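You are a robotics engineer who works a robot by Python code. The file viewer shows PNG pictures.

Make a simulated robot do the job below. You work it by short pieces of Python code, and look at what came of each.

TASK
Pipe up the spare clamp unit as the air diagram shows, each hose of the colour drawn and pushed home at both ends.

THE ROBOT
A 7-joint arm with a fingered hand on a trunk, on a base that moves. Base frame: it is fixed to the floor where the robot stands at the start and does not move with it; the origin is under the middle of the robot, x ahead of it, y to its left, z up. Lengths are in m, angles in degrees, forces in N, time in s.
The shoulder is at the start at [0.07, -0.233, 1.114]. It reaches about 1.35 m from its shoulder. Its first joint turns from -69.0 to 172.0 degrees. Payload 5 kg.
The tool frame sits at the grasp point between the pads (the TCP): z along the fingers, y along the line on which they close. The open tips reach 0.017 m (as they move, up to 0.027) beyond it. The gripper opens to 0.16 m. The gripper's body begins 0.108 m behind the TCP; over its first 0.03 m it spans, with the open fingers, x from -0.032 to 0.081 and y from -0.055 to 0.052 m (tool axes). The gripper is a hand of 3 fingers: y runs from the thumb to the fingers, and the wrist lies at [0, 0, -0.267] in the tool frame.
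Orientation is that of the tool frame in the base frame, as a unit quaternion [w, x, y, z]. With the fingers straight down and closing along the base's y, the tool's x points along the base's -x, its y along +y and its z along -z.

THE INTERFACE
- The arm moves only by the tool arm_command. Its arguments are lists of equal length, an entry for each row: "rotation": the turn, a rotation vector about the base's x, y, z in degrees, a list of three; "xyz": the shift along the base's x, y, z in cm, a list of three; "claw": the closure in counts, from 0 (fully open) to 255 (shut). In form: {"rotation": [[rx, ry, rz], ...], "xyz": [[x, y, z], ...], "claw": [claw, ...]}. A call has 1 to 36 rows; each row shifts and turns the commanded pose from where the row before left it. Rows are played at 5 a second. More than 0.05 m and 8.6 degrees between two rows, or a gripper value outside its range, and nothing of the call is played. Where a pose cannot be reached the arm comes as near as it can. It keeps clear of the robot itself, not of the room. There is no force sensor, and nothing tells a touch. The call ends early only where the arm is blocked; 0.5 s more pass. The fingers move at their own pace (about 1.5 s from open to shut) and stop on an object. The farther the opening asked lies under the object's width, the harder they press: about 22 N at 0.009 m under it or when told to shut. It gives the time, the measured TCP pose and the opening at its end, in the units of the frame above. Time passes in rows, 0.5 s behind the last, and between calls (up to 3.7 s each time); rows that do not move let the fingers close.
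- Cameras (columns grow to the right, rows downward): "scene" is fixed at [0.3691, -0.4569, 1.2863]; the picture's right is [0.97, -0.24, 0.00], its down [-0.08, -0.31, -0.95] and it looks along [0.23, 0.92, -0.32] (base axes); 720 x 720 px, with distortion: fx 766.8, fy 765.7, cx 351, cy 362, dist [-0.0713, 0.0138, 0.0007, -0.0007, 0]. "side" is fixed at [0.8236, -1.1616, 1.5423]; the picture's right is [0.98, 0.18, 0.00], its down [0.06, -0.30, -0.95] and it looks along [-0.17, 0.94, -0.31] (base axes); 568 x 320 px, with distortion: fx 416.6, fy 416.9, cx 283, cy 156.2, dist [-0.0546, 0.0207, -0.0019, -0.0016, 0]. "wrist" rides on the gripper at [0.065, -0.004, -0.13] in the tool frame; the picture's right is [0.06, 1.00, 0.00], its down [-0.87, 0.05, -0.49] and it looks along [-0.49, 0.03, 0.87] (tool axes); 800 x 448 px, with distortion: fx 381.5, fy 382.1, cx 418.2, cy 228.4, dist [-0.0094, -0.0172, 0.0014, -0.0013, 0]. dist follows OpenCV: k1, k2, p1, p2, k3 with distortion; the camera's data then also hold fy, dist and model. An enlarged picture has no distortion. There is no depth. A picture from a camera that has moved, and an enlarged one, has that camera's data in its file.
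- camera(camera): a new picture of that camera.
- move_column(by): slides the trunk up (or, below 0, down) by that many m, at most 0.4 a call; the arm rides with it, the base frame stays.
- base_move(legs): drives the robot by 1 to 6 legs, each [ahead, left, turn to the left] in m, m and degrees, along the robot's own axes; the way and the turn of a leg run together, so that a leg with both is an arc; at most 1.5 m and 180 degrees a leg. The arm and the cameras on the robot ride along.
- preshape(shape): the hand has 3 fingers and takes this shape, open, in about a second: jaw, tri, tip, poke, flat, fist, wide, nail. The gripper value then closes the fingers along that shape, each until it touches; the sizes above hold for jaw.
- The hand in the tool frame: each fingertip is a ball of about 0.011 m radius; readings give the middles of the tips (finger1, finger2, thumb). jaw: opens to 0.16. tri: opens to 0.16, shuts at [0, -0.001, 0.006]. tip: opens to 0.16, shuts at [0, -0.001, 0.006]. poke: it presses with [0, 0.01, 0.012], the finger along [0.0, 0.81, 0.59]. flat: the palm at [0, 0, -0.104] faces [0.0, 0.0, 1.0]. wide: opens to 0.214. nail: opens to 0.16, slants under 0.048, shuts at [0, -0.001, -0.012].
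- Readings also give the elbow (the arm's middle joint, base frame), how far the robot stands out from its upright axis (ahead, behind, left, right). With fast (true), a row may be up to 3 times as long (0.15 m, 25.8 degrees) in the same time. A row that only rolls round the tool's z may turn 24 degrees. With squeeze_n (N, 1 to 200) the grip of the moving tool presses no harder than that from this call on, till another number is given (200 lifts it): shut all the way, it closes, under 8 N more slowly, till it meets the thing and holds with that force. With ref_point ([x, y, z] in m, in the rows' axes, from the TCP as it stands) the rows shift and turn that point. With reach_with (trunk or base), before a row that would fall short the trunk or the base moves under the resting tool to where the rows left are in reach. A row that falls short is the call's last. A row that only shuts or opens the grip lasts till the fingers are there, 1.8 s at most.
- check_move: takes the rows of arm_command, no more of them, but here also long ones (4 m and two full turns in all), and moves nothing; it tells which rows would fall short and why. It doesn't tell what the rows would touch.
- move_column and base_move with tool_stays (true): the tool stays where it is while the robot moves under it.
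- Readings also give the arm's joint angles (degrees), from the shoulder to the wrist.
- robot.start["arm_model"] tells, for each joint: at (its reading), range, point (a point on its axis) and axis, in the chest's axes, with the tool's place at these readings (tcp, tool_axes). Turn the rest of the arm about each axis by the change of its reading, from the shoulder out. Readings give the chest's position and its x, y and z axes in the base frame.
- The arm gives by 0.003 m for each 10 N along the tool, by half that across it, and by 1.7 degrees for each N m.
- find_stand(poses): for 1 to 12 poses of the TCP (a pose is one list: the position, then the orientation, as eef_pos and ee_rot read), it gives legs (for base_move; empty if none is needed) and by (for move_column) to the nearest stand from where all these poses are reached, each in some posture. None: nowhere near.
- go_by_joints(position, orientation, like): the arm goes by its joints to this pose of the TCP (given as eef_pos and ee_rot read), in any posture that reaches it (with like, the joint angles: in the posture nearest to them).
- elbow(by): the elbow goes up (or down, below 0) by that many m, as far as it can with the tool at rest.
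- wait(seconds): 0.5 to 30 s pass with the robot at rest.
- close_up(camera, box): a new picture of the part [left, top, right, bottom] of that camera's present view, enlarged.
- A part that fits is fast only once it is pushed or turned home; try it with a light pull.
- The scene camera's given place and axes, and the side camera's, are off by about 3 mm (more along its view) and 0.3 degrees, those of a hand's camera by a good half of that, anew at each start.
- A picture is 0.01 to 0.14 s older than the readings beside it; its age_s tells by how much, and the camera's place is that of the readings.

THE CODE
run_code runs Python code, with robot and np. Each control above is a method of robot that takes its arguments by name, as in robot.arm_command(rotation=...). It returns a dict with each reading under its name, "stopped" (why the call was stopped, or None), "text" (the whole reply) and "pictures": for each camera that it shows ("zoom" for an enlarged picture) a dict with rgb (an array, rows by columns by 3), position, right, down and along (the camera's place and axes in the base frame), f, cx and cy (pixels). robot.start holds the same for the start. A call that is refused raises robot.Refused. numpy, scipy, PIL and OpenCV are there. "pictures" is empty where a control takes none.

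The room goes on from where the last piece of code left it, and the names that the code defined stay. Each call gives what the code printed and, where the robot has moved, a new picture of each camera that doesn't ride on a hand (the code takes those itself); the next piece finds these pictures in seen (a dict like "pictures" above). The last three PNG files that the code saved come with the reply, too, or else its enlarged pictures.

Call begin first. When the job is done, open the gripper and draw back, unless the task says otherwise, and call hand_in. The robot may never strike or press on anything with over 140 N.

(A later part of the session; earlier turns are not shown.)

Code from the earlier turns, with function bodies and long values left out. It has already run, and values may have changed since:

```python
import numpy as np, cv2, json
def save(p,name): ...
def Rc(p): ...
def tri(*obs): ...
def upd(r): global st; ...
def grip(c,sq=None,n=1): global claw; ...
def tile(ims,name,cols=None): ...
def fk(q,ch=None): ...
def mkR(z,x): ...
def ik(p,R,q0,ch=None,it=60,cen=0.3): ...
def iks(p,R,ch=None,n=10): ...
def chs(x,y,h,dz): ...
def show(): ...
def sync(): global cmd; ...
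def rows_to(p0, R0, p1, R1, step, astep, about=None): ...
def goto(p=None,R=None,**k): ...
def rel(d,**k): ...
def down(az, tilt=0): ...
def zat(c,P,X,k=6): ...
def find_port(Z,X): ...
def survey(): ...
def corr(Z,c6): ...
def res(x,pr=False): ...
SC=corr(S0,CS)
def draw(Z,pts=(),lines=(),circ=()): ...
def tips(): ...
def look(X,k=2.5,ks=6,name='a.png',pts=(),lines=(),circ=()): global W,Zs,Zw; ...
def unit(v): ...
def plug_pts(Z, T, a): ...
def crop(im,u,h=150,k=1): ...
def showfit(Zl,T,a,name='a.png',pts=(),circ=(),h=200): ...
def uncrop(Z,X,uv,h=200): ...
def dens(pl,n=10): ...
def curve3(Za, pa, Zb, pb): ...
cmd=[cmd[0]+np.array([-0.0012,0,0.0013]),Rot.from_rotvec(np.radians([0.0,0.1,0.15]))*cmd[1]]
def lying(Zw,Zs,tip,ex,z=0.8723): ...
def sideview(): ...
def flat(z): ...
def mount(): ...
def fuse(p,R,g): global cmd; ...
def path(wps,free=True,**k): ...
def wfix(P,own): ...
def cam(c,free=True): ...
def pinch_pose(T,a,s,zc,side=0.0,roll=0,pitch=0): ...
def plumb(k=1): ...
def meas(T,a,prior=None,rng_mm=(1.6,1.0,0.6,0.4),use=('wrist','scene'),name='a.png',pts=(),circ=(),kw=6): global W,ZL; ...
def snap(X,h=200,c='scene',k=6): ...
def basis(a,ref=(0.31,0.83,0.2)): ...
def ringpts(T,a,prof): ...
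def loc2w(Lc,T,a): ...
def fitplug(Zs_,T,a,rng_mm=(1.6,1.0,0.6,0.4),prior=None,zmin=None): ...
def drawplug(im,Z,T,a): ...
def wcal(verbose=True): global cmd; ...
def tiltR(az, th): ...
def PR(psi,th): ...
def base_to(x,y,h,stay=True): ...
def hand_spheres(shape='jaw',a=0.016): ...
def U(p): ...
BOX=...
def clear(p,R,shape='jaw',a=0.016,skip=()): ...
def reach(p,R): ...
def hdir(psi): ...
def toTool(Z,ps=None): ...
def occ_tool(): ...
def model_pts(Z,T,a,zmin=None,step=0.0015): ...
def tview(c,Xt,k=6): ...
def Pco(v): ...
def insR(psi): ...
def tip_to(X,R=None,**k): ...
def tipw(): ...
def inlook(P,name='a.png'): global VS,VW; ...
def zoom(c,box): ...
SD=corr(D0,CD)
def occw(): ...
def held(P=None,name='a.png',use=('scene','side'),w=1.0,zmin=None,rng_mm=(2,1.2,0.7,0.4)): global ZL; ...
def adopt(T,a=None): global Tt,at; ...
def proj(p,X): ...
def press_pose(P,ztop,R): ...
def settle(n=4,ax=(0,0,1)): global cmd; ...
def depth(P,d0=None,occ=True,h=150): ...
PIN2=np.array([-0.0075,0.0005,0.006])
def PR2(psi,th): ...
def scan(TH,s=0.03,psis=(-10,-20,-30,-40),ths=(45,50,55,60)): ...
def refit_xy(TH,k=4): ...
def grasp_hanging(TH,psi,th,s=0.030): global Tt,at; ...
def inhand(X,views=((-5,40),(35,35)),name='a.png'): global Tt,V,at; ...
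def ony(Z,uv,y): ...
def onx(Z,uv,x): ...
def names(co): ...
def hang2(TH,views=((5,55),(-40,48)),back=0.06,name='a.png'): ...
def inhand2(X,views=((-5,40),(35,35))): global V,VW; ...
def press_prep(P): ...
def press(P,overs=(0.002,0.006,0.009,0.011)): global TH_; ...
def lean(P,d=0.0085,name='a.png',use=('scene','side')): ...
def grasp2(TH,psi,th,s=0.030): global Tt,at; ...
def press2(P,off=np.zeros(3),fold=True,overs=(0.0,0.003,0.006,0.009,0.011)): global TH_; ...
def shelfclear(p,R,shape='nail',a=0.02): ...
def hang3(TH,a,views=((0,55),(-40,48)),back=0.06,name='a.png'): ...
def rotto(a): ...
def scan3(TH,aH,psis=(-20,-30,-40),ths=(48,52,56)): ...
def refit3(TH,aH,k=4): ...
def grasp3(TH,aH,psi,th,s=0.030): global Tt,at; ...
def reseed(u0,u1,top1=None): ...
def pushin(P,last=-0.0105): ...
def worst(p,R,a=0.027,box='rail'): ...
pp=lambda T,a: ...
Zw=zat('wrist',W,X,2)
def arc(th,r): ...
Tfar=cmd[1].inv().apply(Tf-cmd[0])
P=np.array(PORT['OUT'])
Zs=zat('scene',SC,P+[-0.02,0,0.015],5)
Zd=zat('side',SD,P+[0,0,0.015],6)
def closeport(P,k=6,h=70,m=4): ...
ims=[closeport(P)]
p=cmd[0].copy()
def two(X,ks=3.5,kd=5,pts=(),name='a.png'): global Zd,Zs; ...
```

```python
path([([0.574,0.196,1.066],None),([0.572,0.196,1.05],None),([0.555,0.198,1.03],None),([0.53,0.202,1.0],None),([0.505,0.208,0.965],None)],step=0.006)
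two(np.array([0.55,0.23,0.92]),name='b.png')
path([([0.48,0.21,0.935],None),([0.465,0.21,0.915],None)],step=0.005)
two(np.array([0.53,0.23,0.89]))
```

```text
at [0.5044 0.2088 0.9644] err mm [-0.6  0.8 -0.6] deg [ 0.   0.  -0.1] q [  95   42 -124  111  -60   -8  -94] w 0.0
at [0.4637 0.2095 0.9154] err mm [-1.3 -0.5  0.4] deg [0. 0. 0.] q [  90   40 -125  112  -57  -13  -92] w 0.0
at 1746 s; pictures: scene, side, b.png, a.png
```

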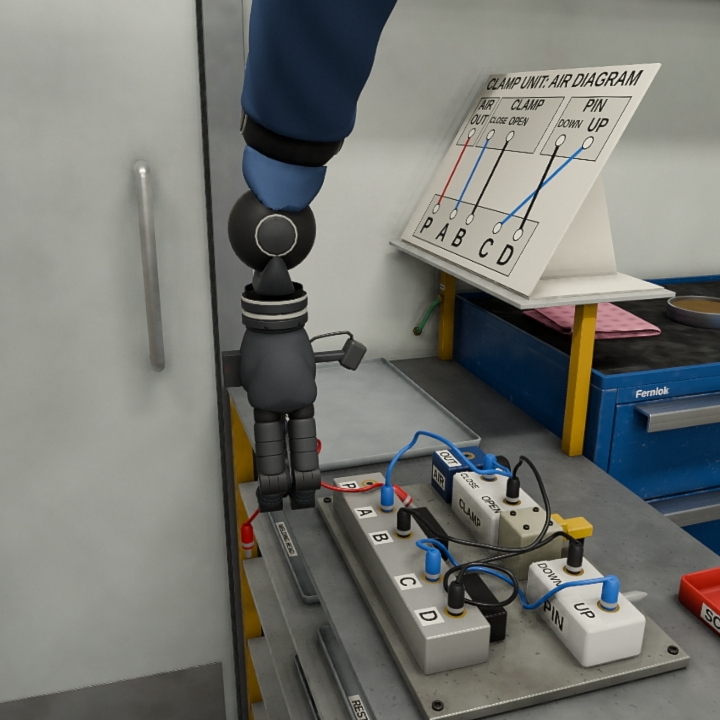

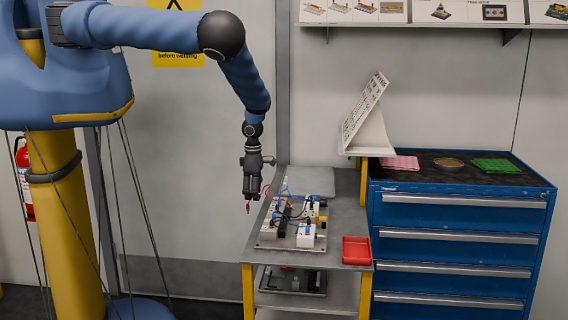

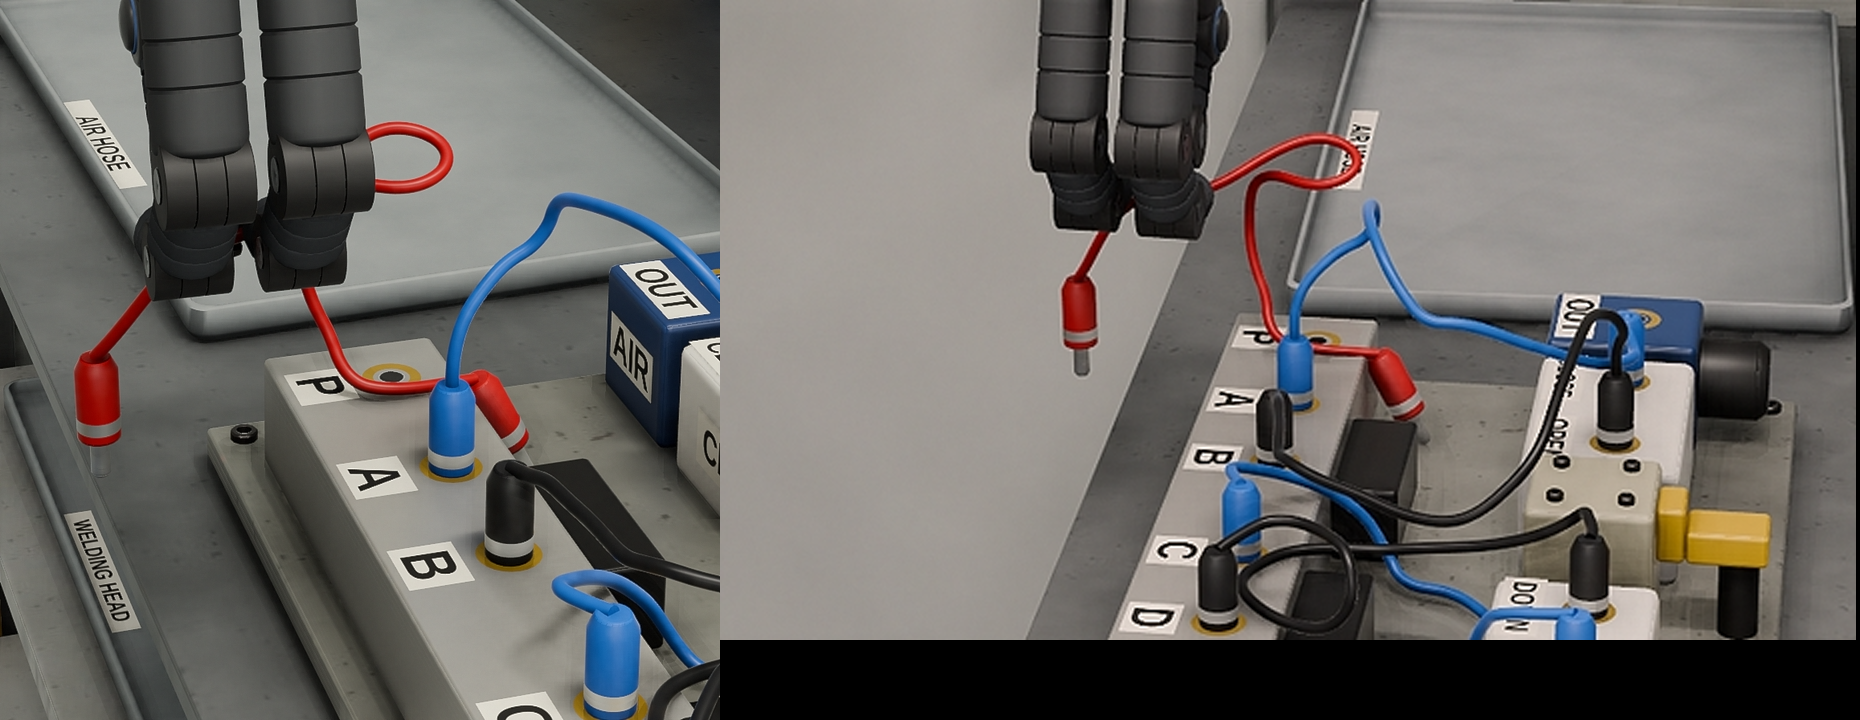

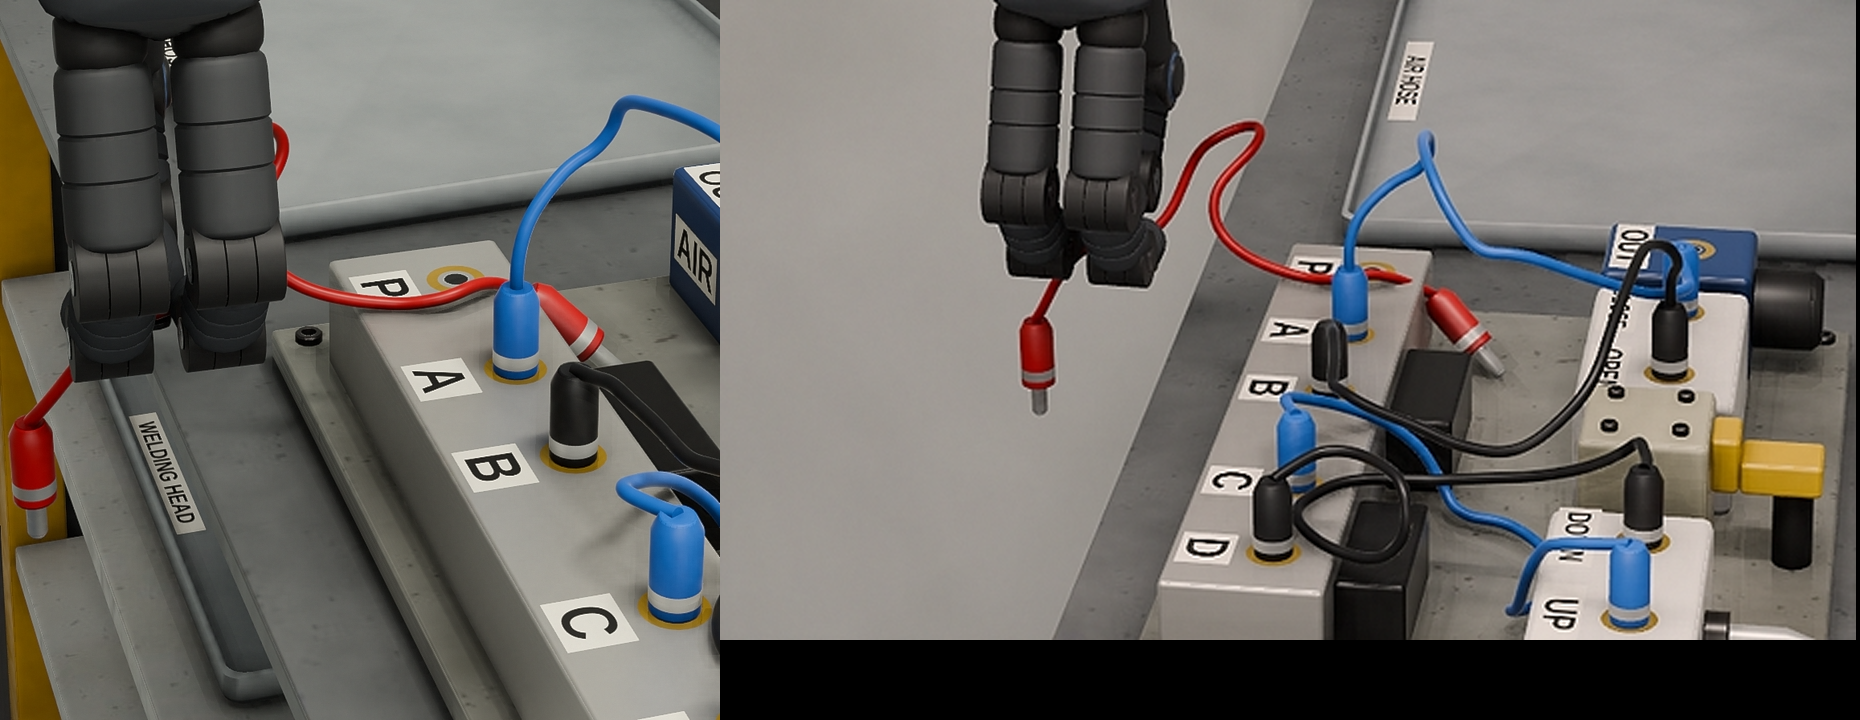

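```python
path([([0.445,0.21,0.895],None),([0.43,0.21,0.875],None)],step=0.004)
two(np.array([0.51,0.23,0.88]),ks=3,name='b.png')
path([([0.42,0.21,0.86],None)],step=0.004)
two(np.array([0.50,0.23,0.87]),ks=3)
```

```text
at [0.4297 0.2097 0.8735] err mm [-0.3 -0.3 -1.5] deg [0.  0.1 0. ] q [  86   39 -126  113  -55  -17  -91] w 0.0
at [0.4209 0.2096 0.8603] err mm [ 0.9 -0.4  0.3] deg [0.  0.1 0. ] q [  84   39 -126  112  -54  -19  -91] w 0.0
at 1751 s; pictures: scene, side, b.png, a.png
```

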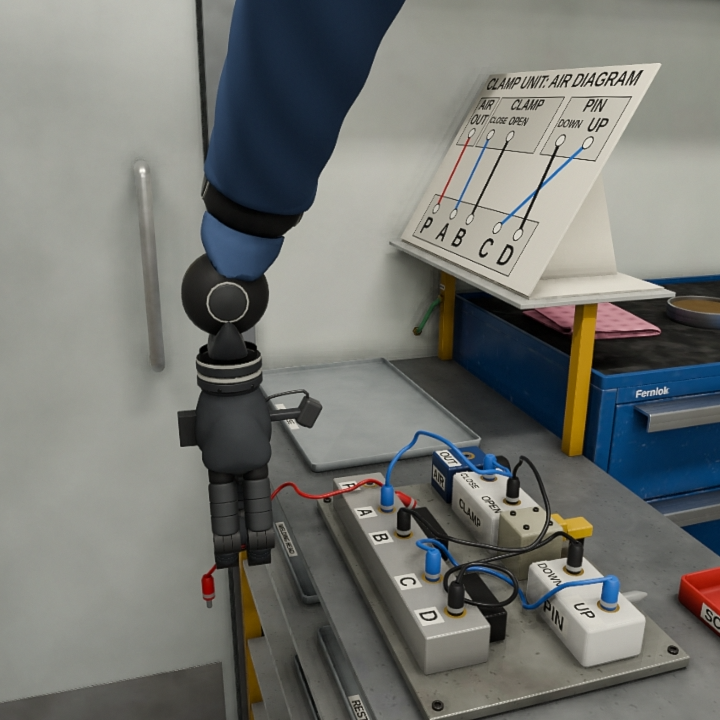

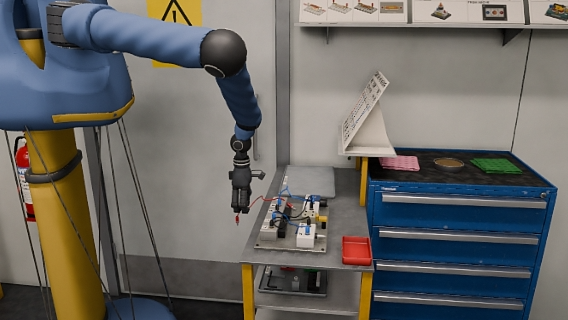

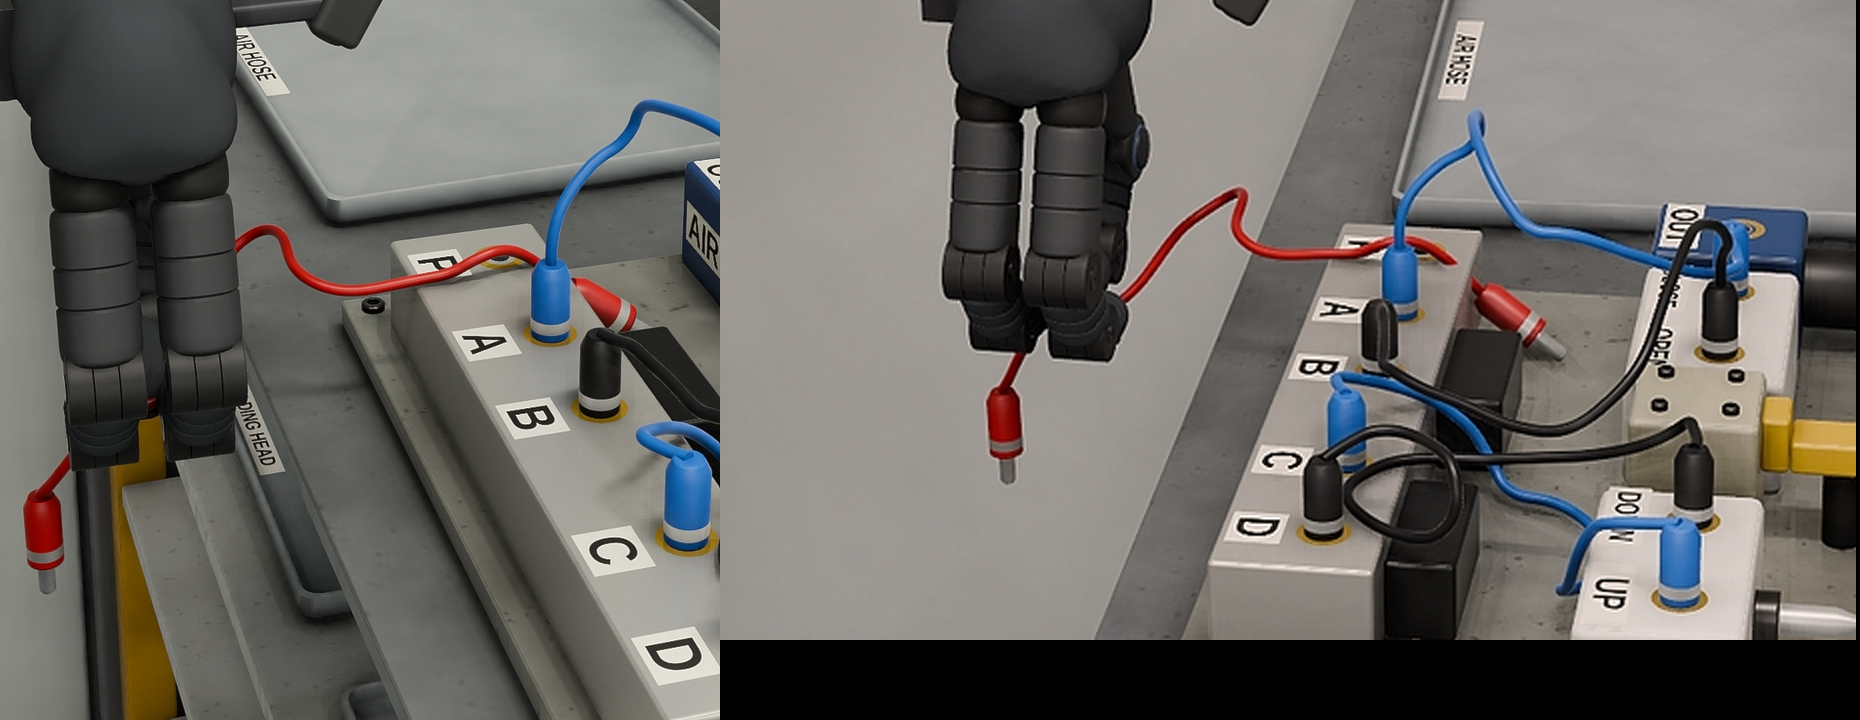

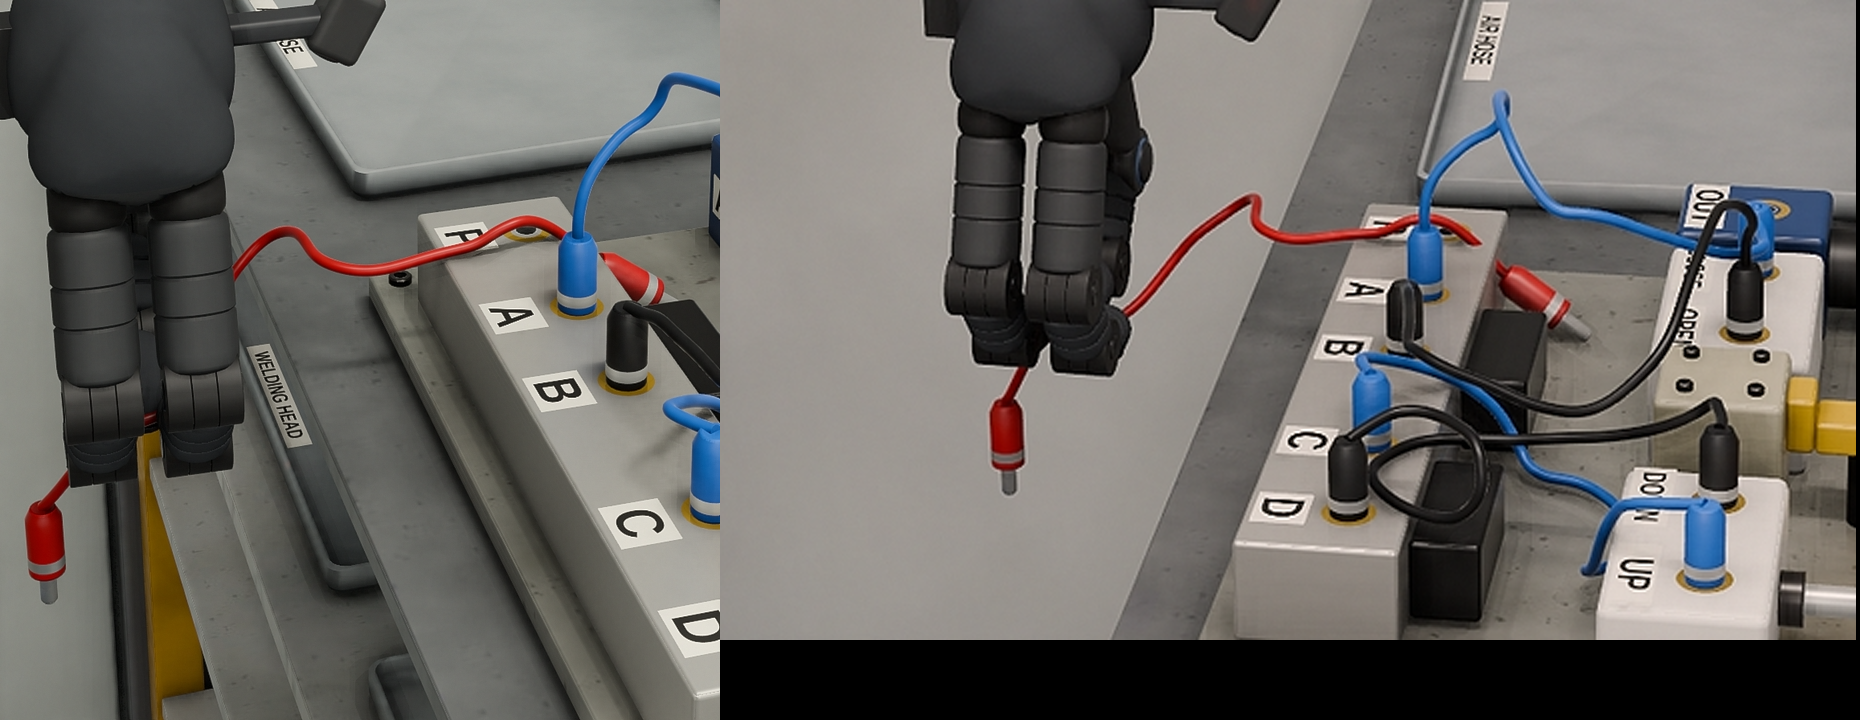

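```python
path([([0.414,0.21,0.848],None),([0.425,0.21,0.832],None),([0.433,0.21,0.825],None)],step=0.004)
print(clear(cmd[0],cmd[1],'nail',a=0.03))
two(np.array([0.50,0.23,0.84]),ks=2.8,name='b.png')
for c in (248,242,232): grip(c)
upd(robot.wait(seconds=1))
two(np.array([0.50,0.23,0.84]),ks=2.8)
```

```text
at [0.4319 0.2095 0.8254] err mm [-1.1 -0.5  0.4] deg [ 0.  -0.1  0. ] q [  79   39 -123  108  -54  -20  -96] w 0.0
{'top': np.float64(19.3), 'rail': np.float64(26.3), 'manifold': np.float64(38.1)}
at 1757 s; pictures: scene, side, b.png, a.png
```

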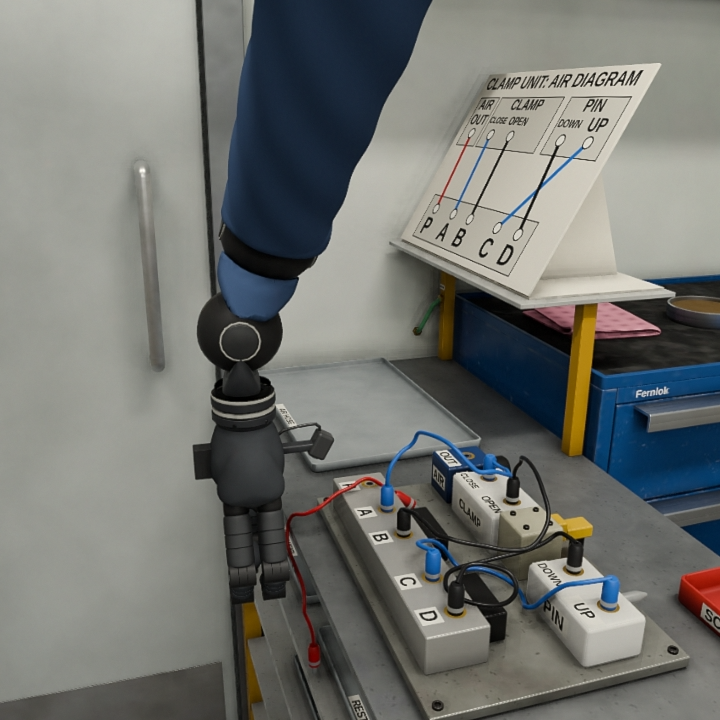

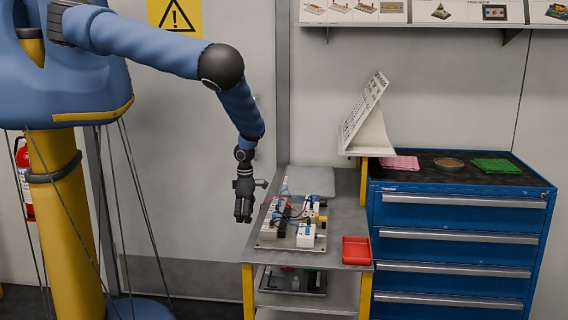

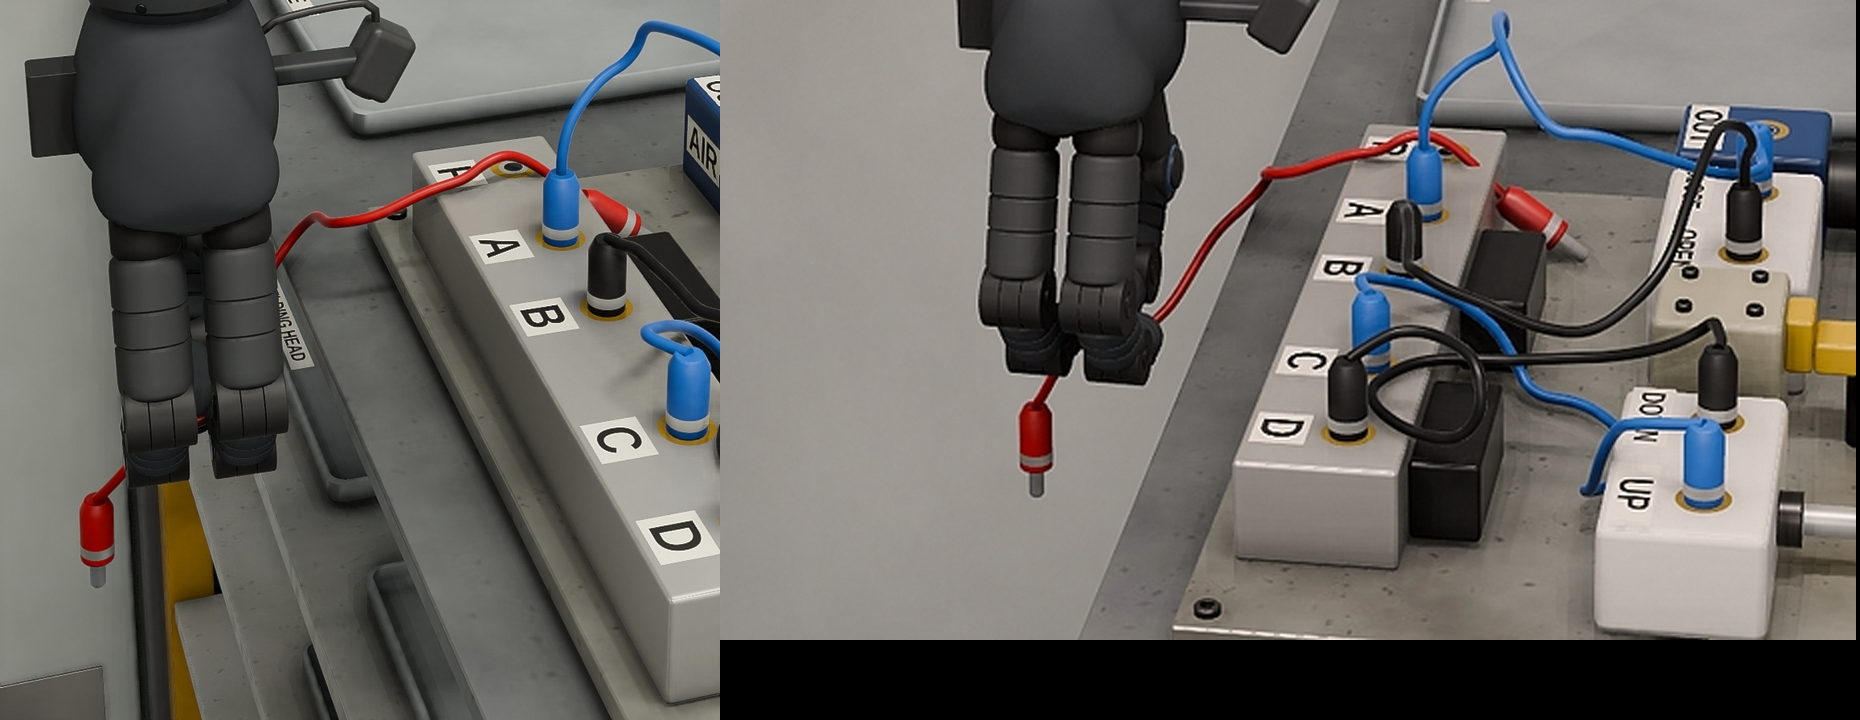

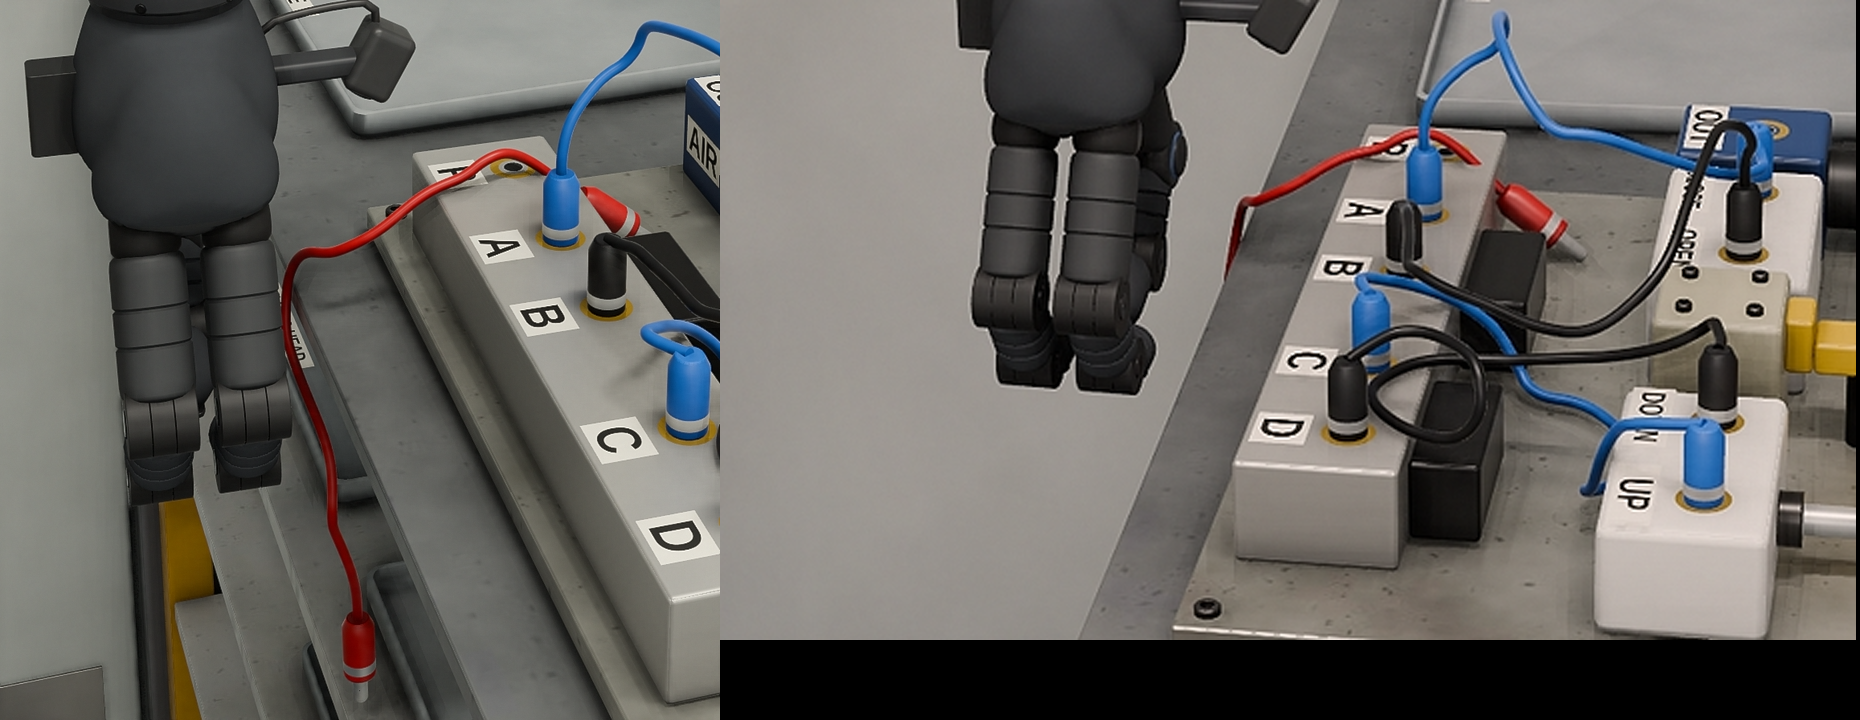

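```python
path([([0.41,0.21,0.83],None),([0.41,0.21,0.98],None)],step=0.012)
upd(robot.preshape(shape='jaw')); grip(203,sq=200)
goto([0.48,0.2,1.03],step=0.015); base_to(-0.34,0.07,20)
goto([0.40,0.22,0.98],PR2(-30,48),step=0.015,astep=5)
TH=ony(Zs,(361,700),0.225); print(TH)
R=PR2(-30,48); p=TH+[0,0,.03]-R.apply(PIN2)-0.08*hdir(-30); print(p,clear(p,R,a=0.027),reach(p,R))
```

```text
at [0.412  0.2106 0.9792] err mm [ 2.   0.6 -0.8] deg [ 0.1 -0.2  0. ] q [  92   43 -119  123  -66  -14  -84] w 0.0128
at [0.4803 0.2009 1.0307] err mm [0.3 0.9 0.7] deg [ 0.1 -0.1 -0.1] q [  97   45 -118  118  -68   -6  -90] w 0.0323
base [-0.3467, 0.0686, 19.8] tool err [-3.  -1.   0.4] q [  95.   28. -115.   91.  -68.    4.  -98.] elbow [0.3578, -0.1822, 1.5517]
at [0.4014 0.2179 0.9815] err mm [ 1.4 -2.1  1.5] deg [ 0.1  0.1 -0. ] q [  98   -8 -142   97  -82  -15  -50] w 0.0323
[0.4969 0.225  0.6837]
[0.43   0.2689 0.7222] {'tier': np.float64(34.1), 'tray1': np.float64(50.9), 'top': np.float64(52.0)} True
at 1773 s; pictures: scene, side
```

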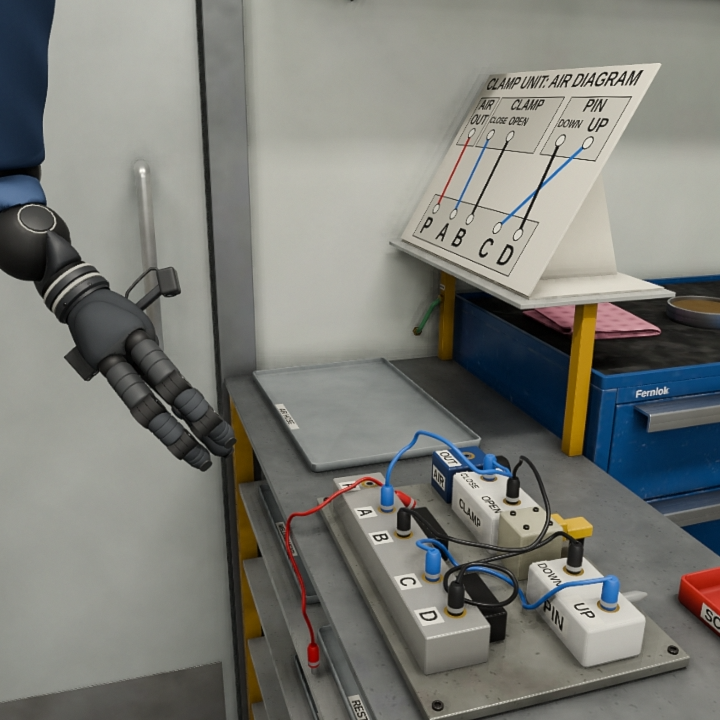

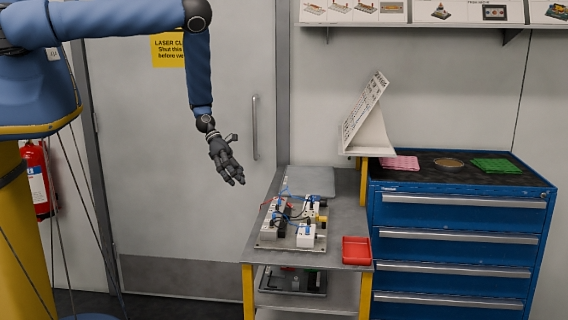

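```python
goto([0.40,0.24,0.80],R,step=0.015); goto([0.41,0.25,0.745],R,step=0.012); settle(2)
look(TH+[0,0,0.025],k=2,ks=6,pts=[TH]); print(BOX)
```

```text
at [0.4007 0.2402 0.7995] err mm [ 0.7  0.2 -0.5] deg [-0.1  0.2 -0.1] q [  80  -11 -146   76  -78  -21  -56] w 0.0323
at [0.4089 0.251  0.7458] err mm [-1.1  1.   0.8] deg [-0.1  0.2 -0.3] q [  72  -10 -143   65  -79  -26  -63] w 0.0323
settle [-0.2 -1.   0.9] sd [0.5 0.5 0.4]
{'top': ([-0.083, -0.26, 0.853], [0.32, 0.62, 0.862]), 'rail': ([-0.076, -0.26, 0.826], [-0.04, 0.62, 0.86]), 'tier': ([-0.08, -0.26, 0.674], [0.3, 0.6, 0.686]), 'manifold': ([-0.033, -0.144, 0.86], [0.021, 0.128, 0.9105]), 'clamp': ([0.086, -0.012, 0.86], [0.139, 0.087, 0.9185]), 'air': ([0.084, 0.095, 0.86], [0.14, 0.146, 0.9185]), 'head': ([0.088, -0.055, 0.86], [0.14, -0.011, 0.929]), 'pin': ([0.084, -0.175, 0.86], [0.138, -0.078, 0.9125]), 'arm': ([0.13, -0.045, 0.86], [0.18, -0.02, 0.915]), 'plate': ([-0.043, -0.178, 0.86], [0.18, 0.16, 0.871]), 'tray1': ([-0.058, -0.2, 0.68], [0.3, 0.6, 0.7]), 'leg': ([-0.078, -0.262, 0.0], [-0.04, -0.215, 0.86])}
at 1778 s; pictures: scene, side, a.png
```

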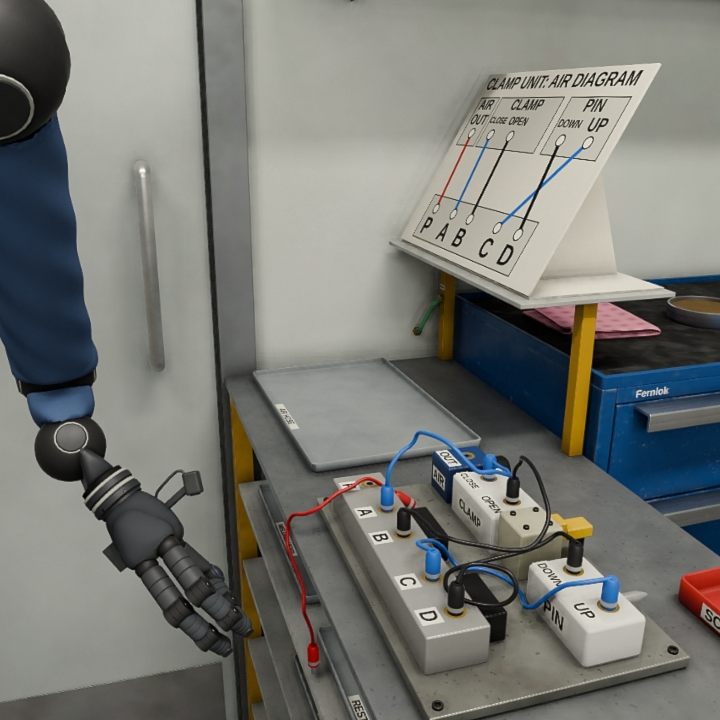

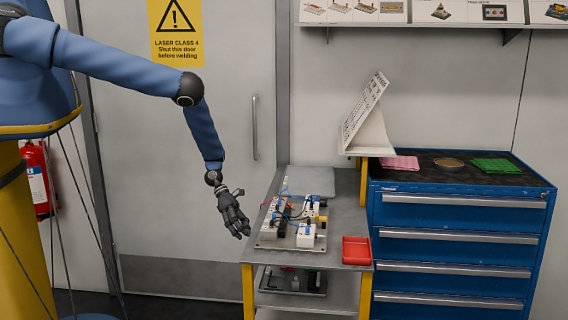

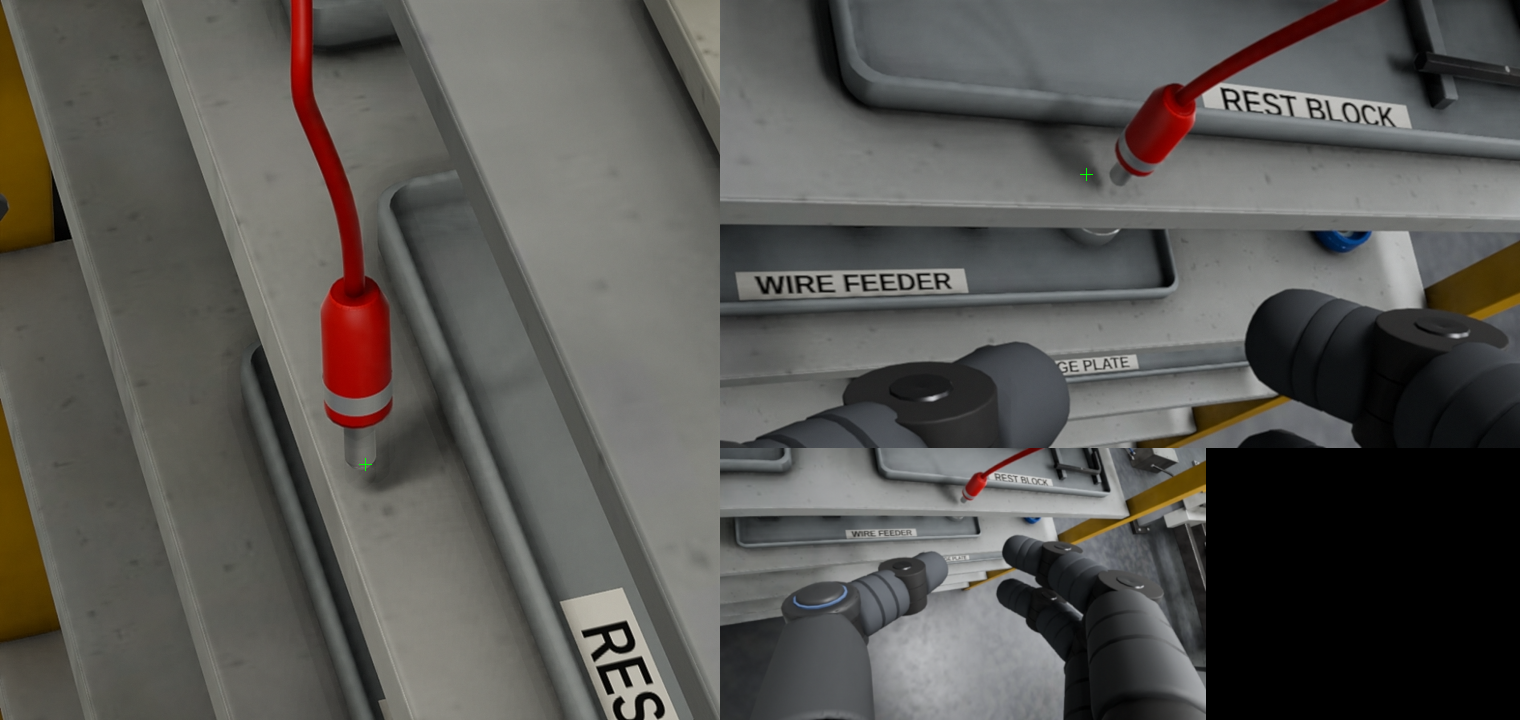

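```python
TH,e=tri((Zs,(361,463)),(Zw,(1119-720,178))); top,e2=tri((Zs,(353,290)),(Zw,(1183-720,96))); print(TH,e,top,e2)
def scan2(TH,s=0.03,psis=(0,-10,-20,-30,-40,-50),ths=(40,45,50,55,60)):
  for psi in psis:
    row=[]
    for th in ths:
        R=PR2(psi,th); p=TH+[0,0,s]-R.apply(PIN2); c=clear(p,R,a=0.027); k=list(c)
        row.append('%d:%s %.0f %s %.0f %s'%(th,k[0],c[k[0]],k[1],c[k[1]],'ok' if reach(p,R) else 'NO'))
    print(psi,row)
scan2(TH)
```

```text
[0.4941 0.2176 0.6901] [0.001 0.001] [0.4935 0.2178 0.7296] [0.0006 0.0006]
0 ['40:top 3 rail 6 ok', '45:tray1 8 rail 11 ok', '50:tray1 7 rail 16 ok', '55:tray1 6 tier 17 ok', '60:tray1 6 tier 16 ok']
-10 ['40:top -7 rail 0 ok', '45:tray1 5 top 5 ok', '50:tray1 4 top 17 ok', '55:tray1 4 tier 17 ok', '60:tray1 4 tier 16 ok']
-20 ['40:top -16 rail -10 ok', '45:top -6 rail 1 ok', '50:tray1 3 top 5 ok', '55:tray1 3 top 16 ok', '60:tray1 2 tier 16 ok']
-30 ['40:top -17 rail -15 ok', '45:top -18 rail -11 ok', '50:top -8 rail -1 ok', '55:top 2 tray1 3 ok', '60:tray1 2 top 12 ok']
-40 ['40:top -17 rail -15 ok', '45:top -20 rail -19 ok', '50:top -20 rail -15 ok', '55:top -13 rail -7 ok', '60:top -2 rail 1 ok']
-50 ['40:top -17 rail -16 ok', '45:top -20 rail -19 ok', '50:top -20 rail -20 ok', '55:rail -20 top -17 ok', '60:rail -16 top -10 NO']
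at 1778 s; pictures: scene, side
```

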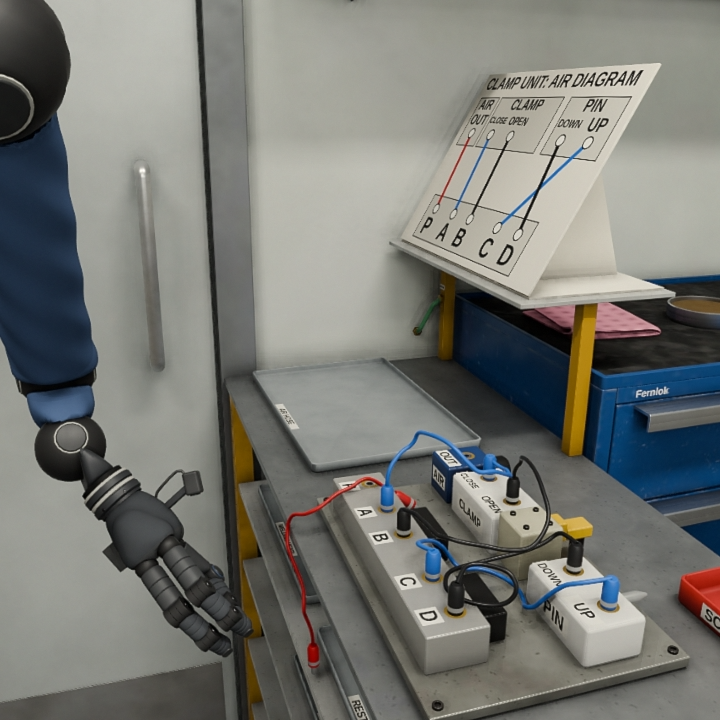

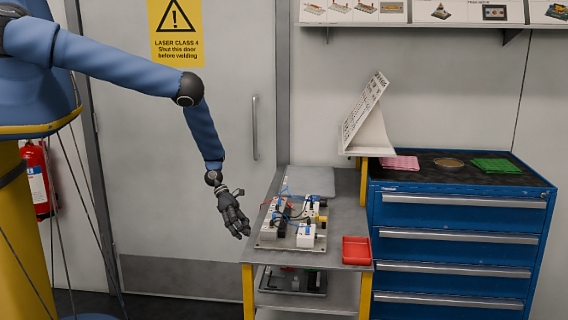

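```python
views=((8,52),(-38,52))
for psi,th in views:
    R=PR2(psi,th); p=TH+[0,0,.03]-R.apply(PIN2)-0.068*hdir(psi); print(clear(p,R,a=0.027),reach(p,R))
TH,aH=hang3(TH,np.array([0,0,1.]),views=views[::-1],back=0.068)
```

```text
{'tier': np.float64(53.5), 'rail': np.float64(59.8), 'tray1': np.float64(62.2)} True
{'tier': np.float64(25.3), 'top': np.float64(35.9), 'tray1': np.float64(36.3)} True
settle [-0.2  1.2 -0.9] sd [0.2 0.3 0.4]
settle [ 0.6 -0.5 -0.6] sd [0.5 0.7 0.4]
hang [0.4943 0.218  0.6879] [-0.0157  0.0054  0.9999] moved [ 0.3  0.4 -2.2]
at 1785 s; pictures: scene, side, a.png
```

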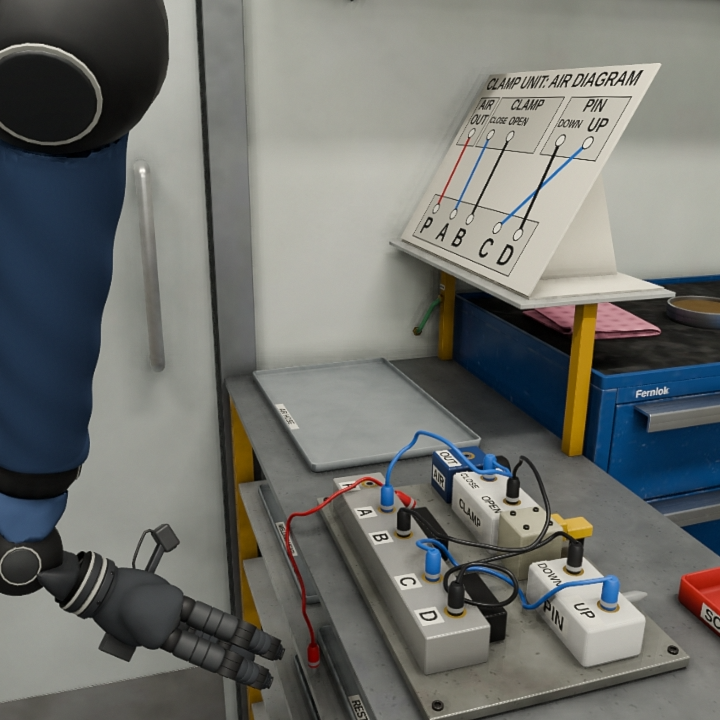

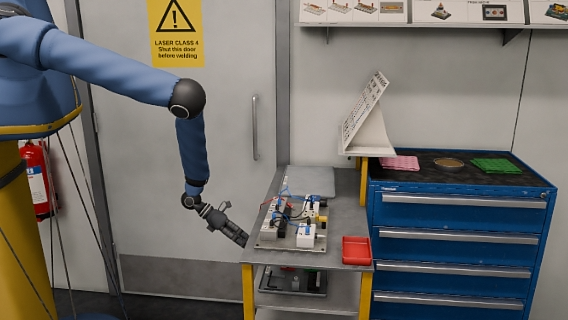

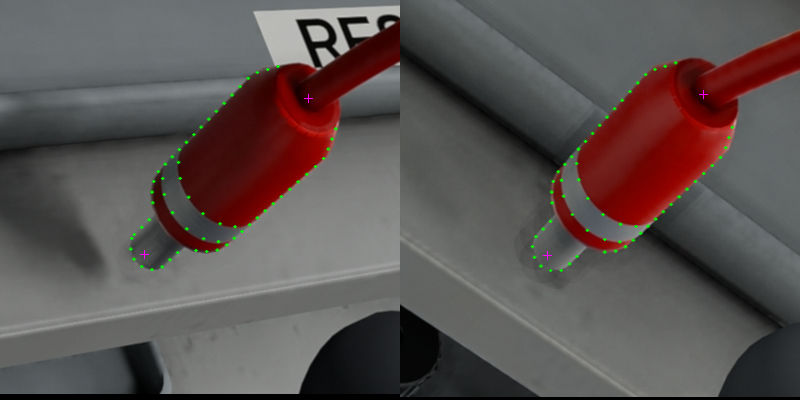

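```python
R=PR2(-3,49); p=TH+[0,0,.0305]-R.apply(PIN2); print(clear(p,R,a=0.027),clear(p,R,a=0.002))
wp=grasp3(TH+[0,0,.0005],aH,-3,49)
```

```text
{'tray1': np.float64(4.7), 'tier': np.float64(15.2), 'rail': np.float64(17.3)} {'tray1': np.float64(8.7), 'tier': np.float64(17.2), 'rail': np.float64(21.4)}
at [0.449 0.224 0.727] err mm [-0.  -0.8  0.2] deg [-0. -0.  0.] q [  66   12 -124   79  -60  -65 -107] w 0.0323
settle [-0.6 -0.3  0. ] sd [0.7 0.4 0.3]
refit [-1.  -1.5 -0.1] [-0.1   0.04  0.99]
at [0.4928 0.2231 0.7276] err mm [-0.1  3.   0.8] deg [-0.   0.   0.1] q [  69   12 -127   76  -54  -60 -112] w 0.0323
pose err [-0.2  3.2  0.8]
refit [ 1.3  1.5 -0. ] [-0.14  0.11  0.98]
at [0.4942 0.2244 0.728 ] err mm [-0.1  1.7  1.3] deg [0.1 0.  0. ] q [  69   11 -127   75  -53  -60 -112] w 0.0323
[[0.0152, 0.0071, 0.006], [-0.0149, 0.015, 0.0061], [-0.0002, -0.0159, 0.0056]]
[[0.0157, 0.0003, 0.0047], [-0.0155, 0.0137, 0.0063], [0.0, -0.0114, 0.0032]]
[('tier', np.float64(20.6)), ('rail', np.float64(26.9)), ('rail', np.float64(16.8)), ('top', np.float64(0.1))]
at [0.4669 0.2264 0.7427] err mm [-0.4  0.7 -0. ] deg [0.1 0.  0. ] q [  68   12 -124   79  -60  -63 -108] w 0.0034
[[0.0157, 0.0003, 0.0047], [-0.0155, 0.0137, 0.0063], [0.0, -0.0114, 0.0032]]
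at 1797 s; pictures: scene, side, a.png
```

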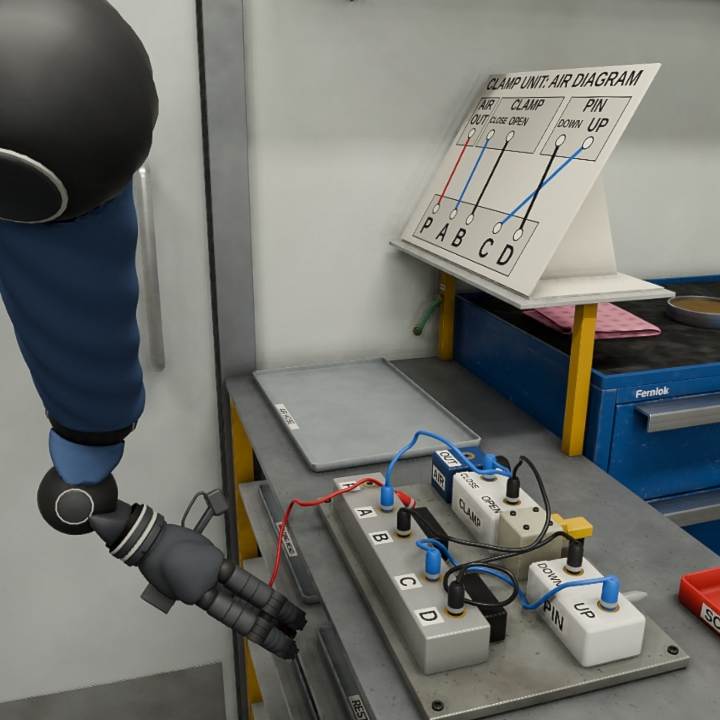

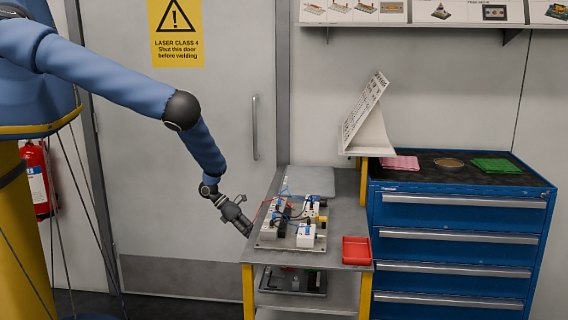

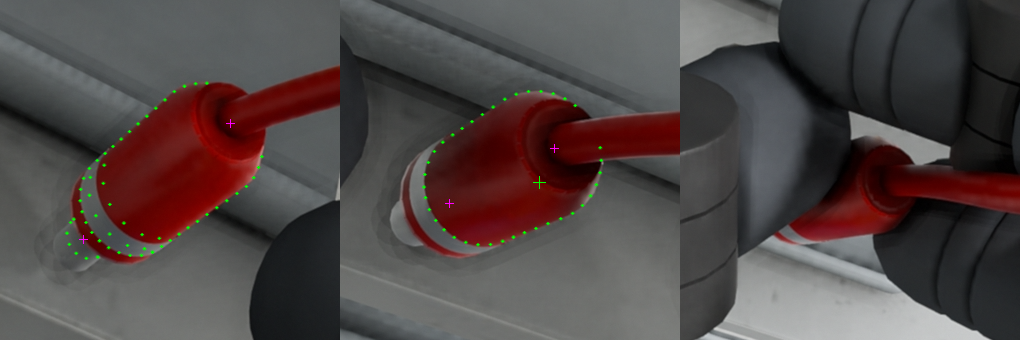

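```python
w2=wp[2]+[-0.015,0,0]; w3=wp[3]+[-0.028,0,0]; w4=wp[3]+[-0.028,0,0.07]
print([list(clear(p,cmd[1],a=0.002).items())[0] for p in (w2,w3,w4)])
path([(w2,None),(w3,None),(w4,None)],step=0.008); tip_to([0.47,0.22,0.95]); T,a=inhand2([0.49,0.22,1.0]); print(T,a)
```

```text
[('rail', np.float64(29.1)), ('top', np.float64(26.6)), ('top', np.float64(41.9))]
at [0.4319 0.2252 0.8983] err mm [ 1.6 -0.5  1.6] deg [0. 0. 0.] q [  82    9 -129   97  -85  -54  -77] w 0.0033
at [0.4655 0.2245 0.9855] err mm [-0.8  1.4  0.1] deg [-0.1 -0.1 -0. ] q [  93    8 -133  102  -80  -46  -79] w 0.0033
settle [-0.5 -0.2 -0.8] sd [0.4 0.5 0.7]
settle [ 0.1 -0.2 -0.1] sd [0.8 0.6 0.6]
shift [-2.4 -0.4 -0.2] turn 0.2 s 0.0285 tilt 43.5
[-0.024  -0.0114  0.0261] [ 0.4943  0.4796 -0.725 ]
at 1810 s; pictures: scene, side, b.png, a.png
```

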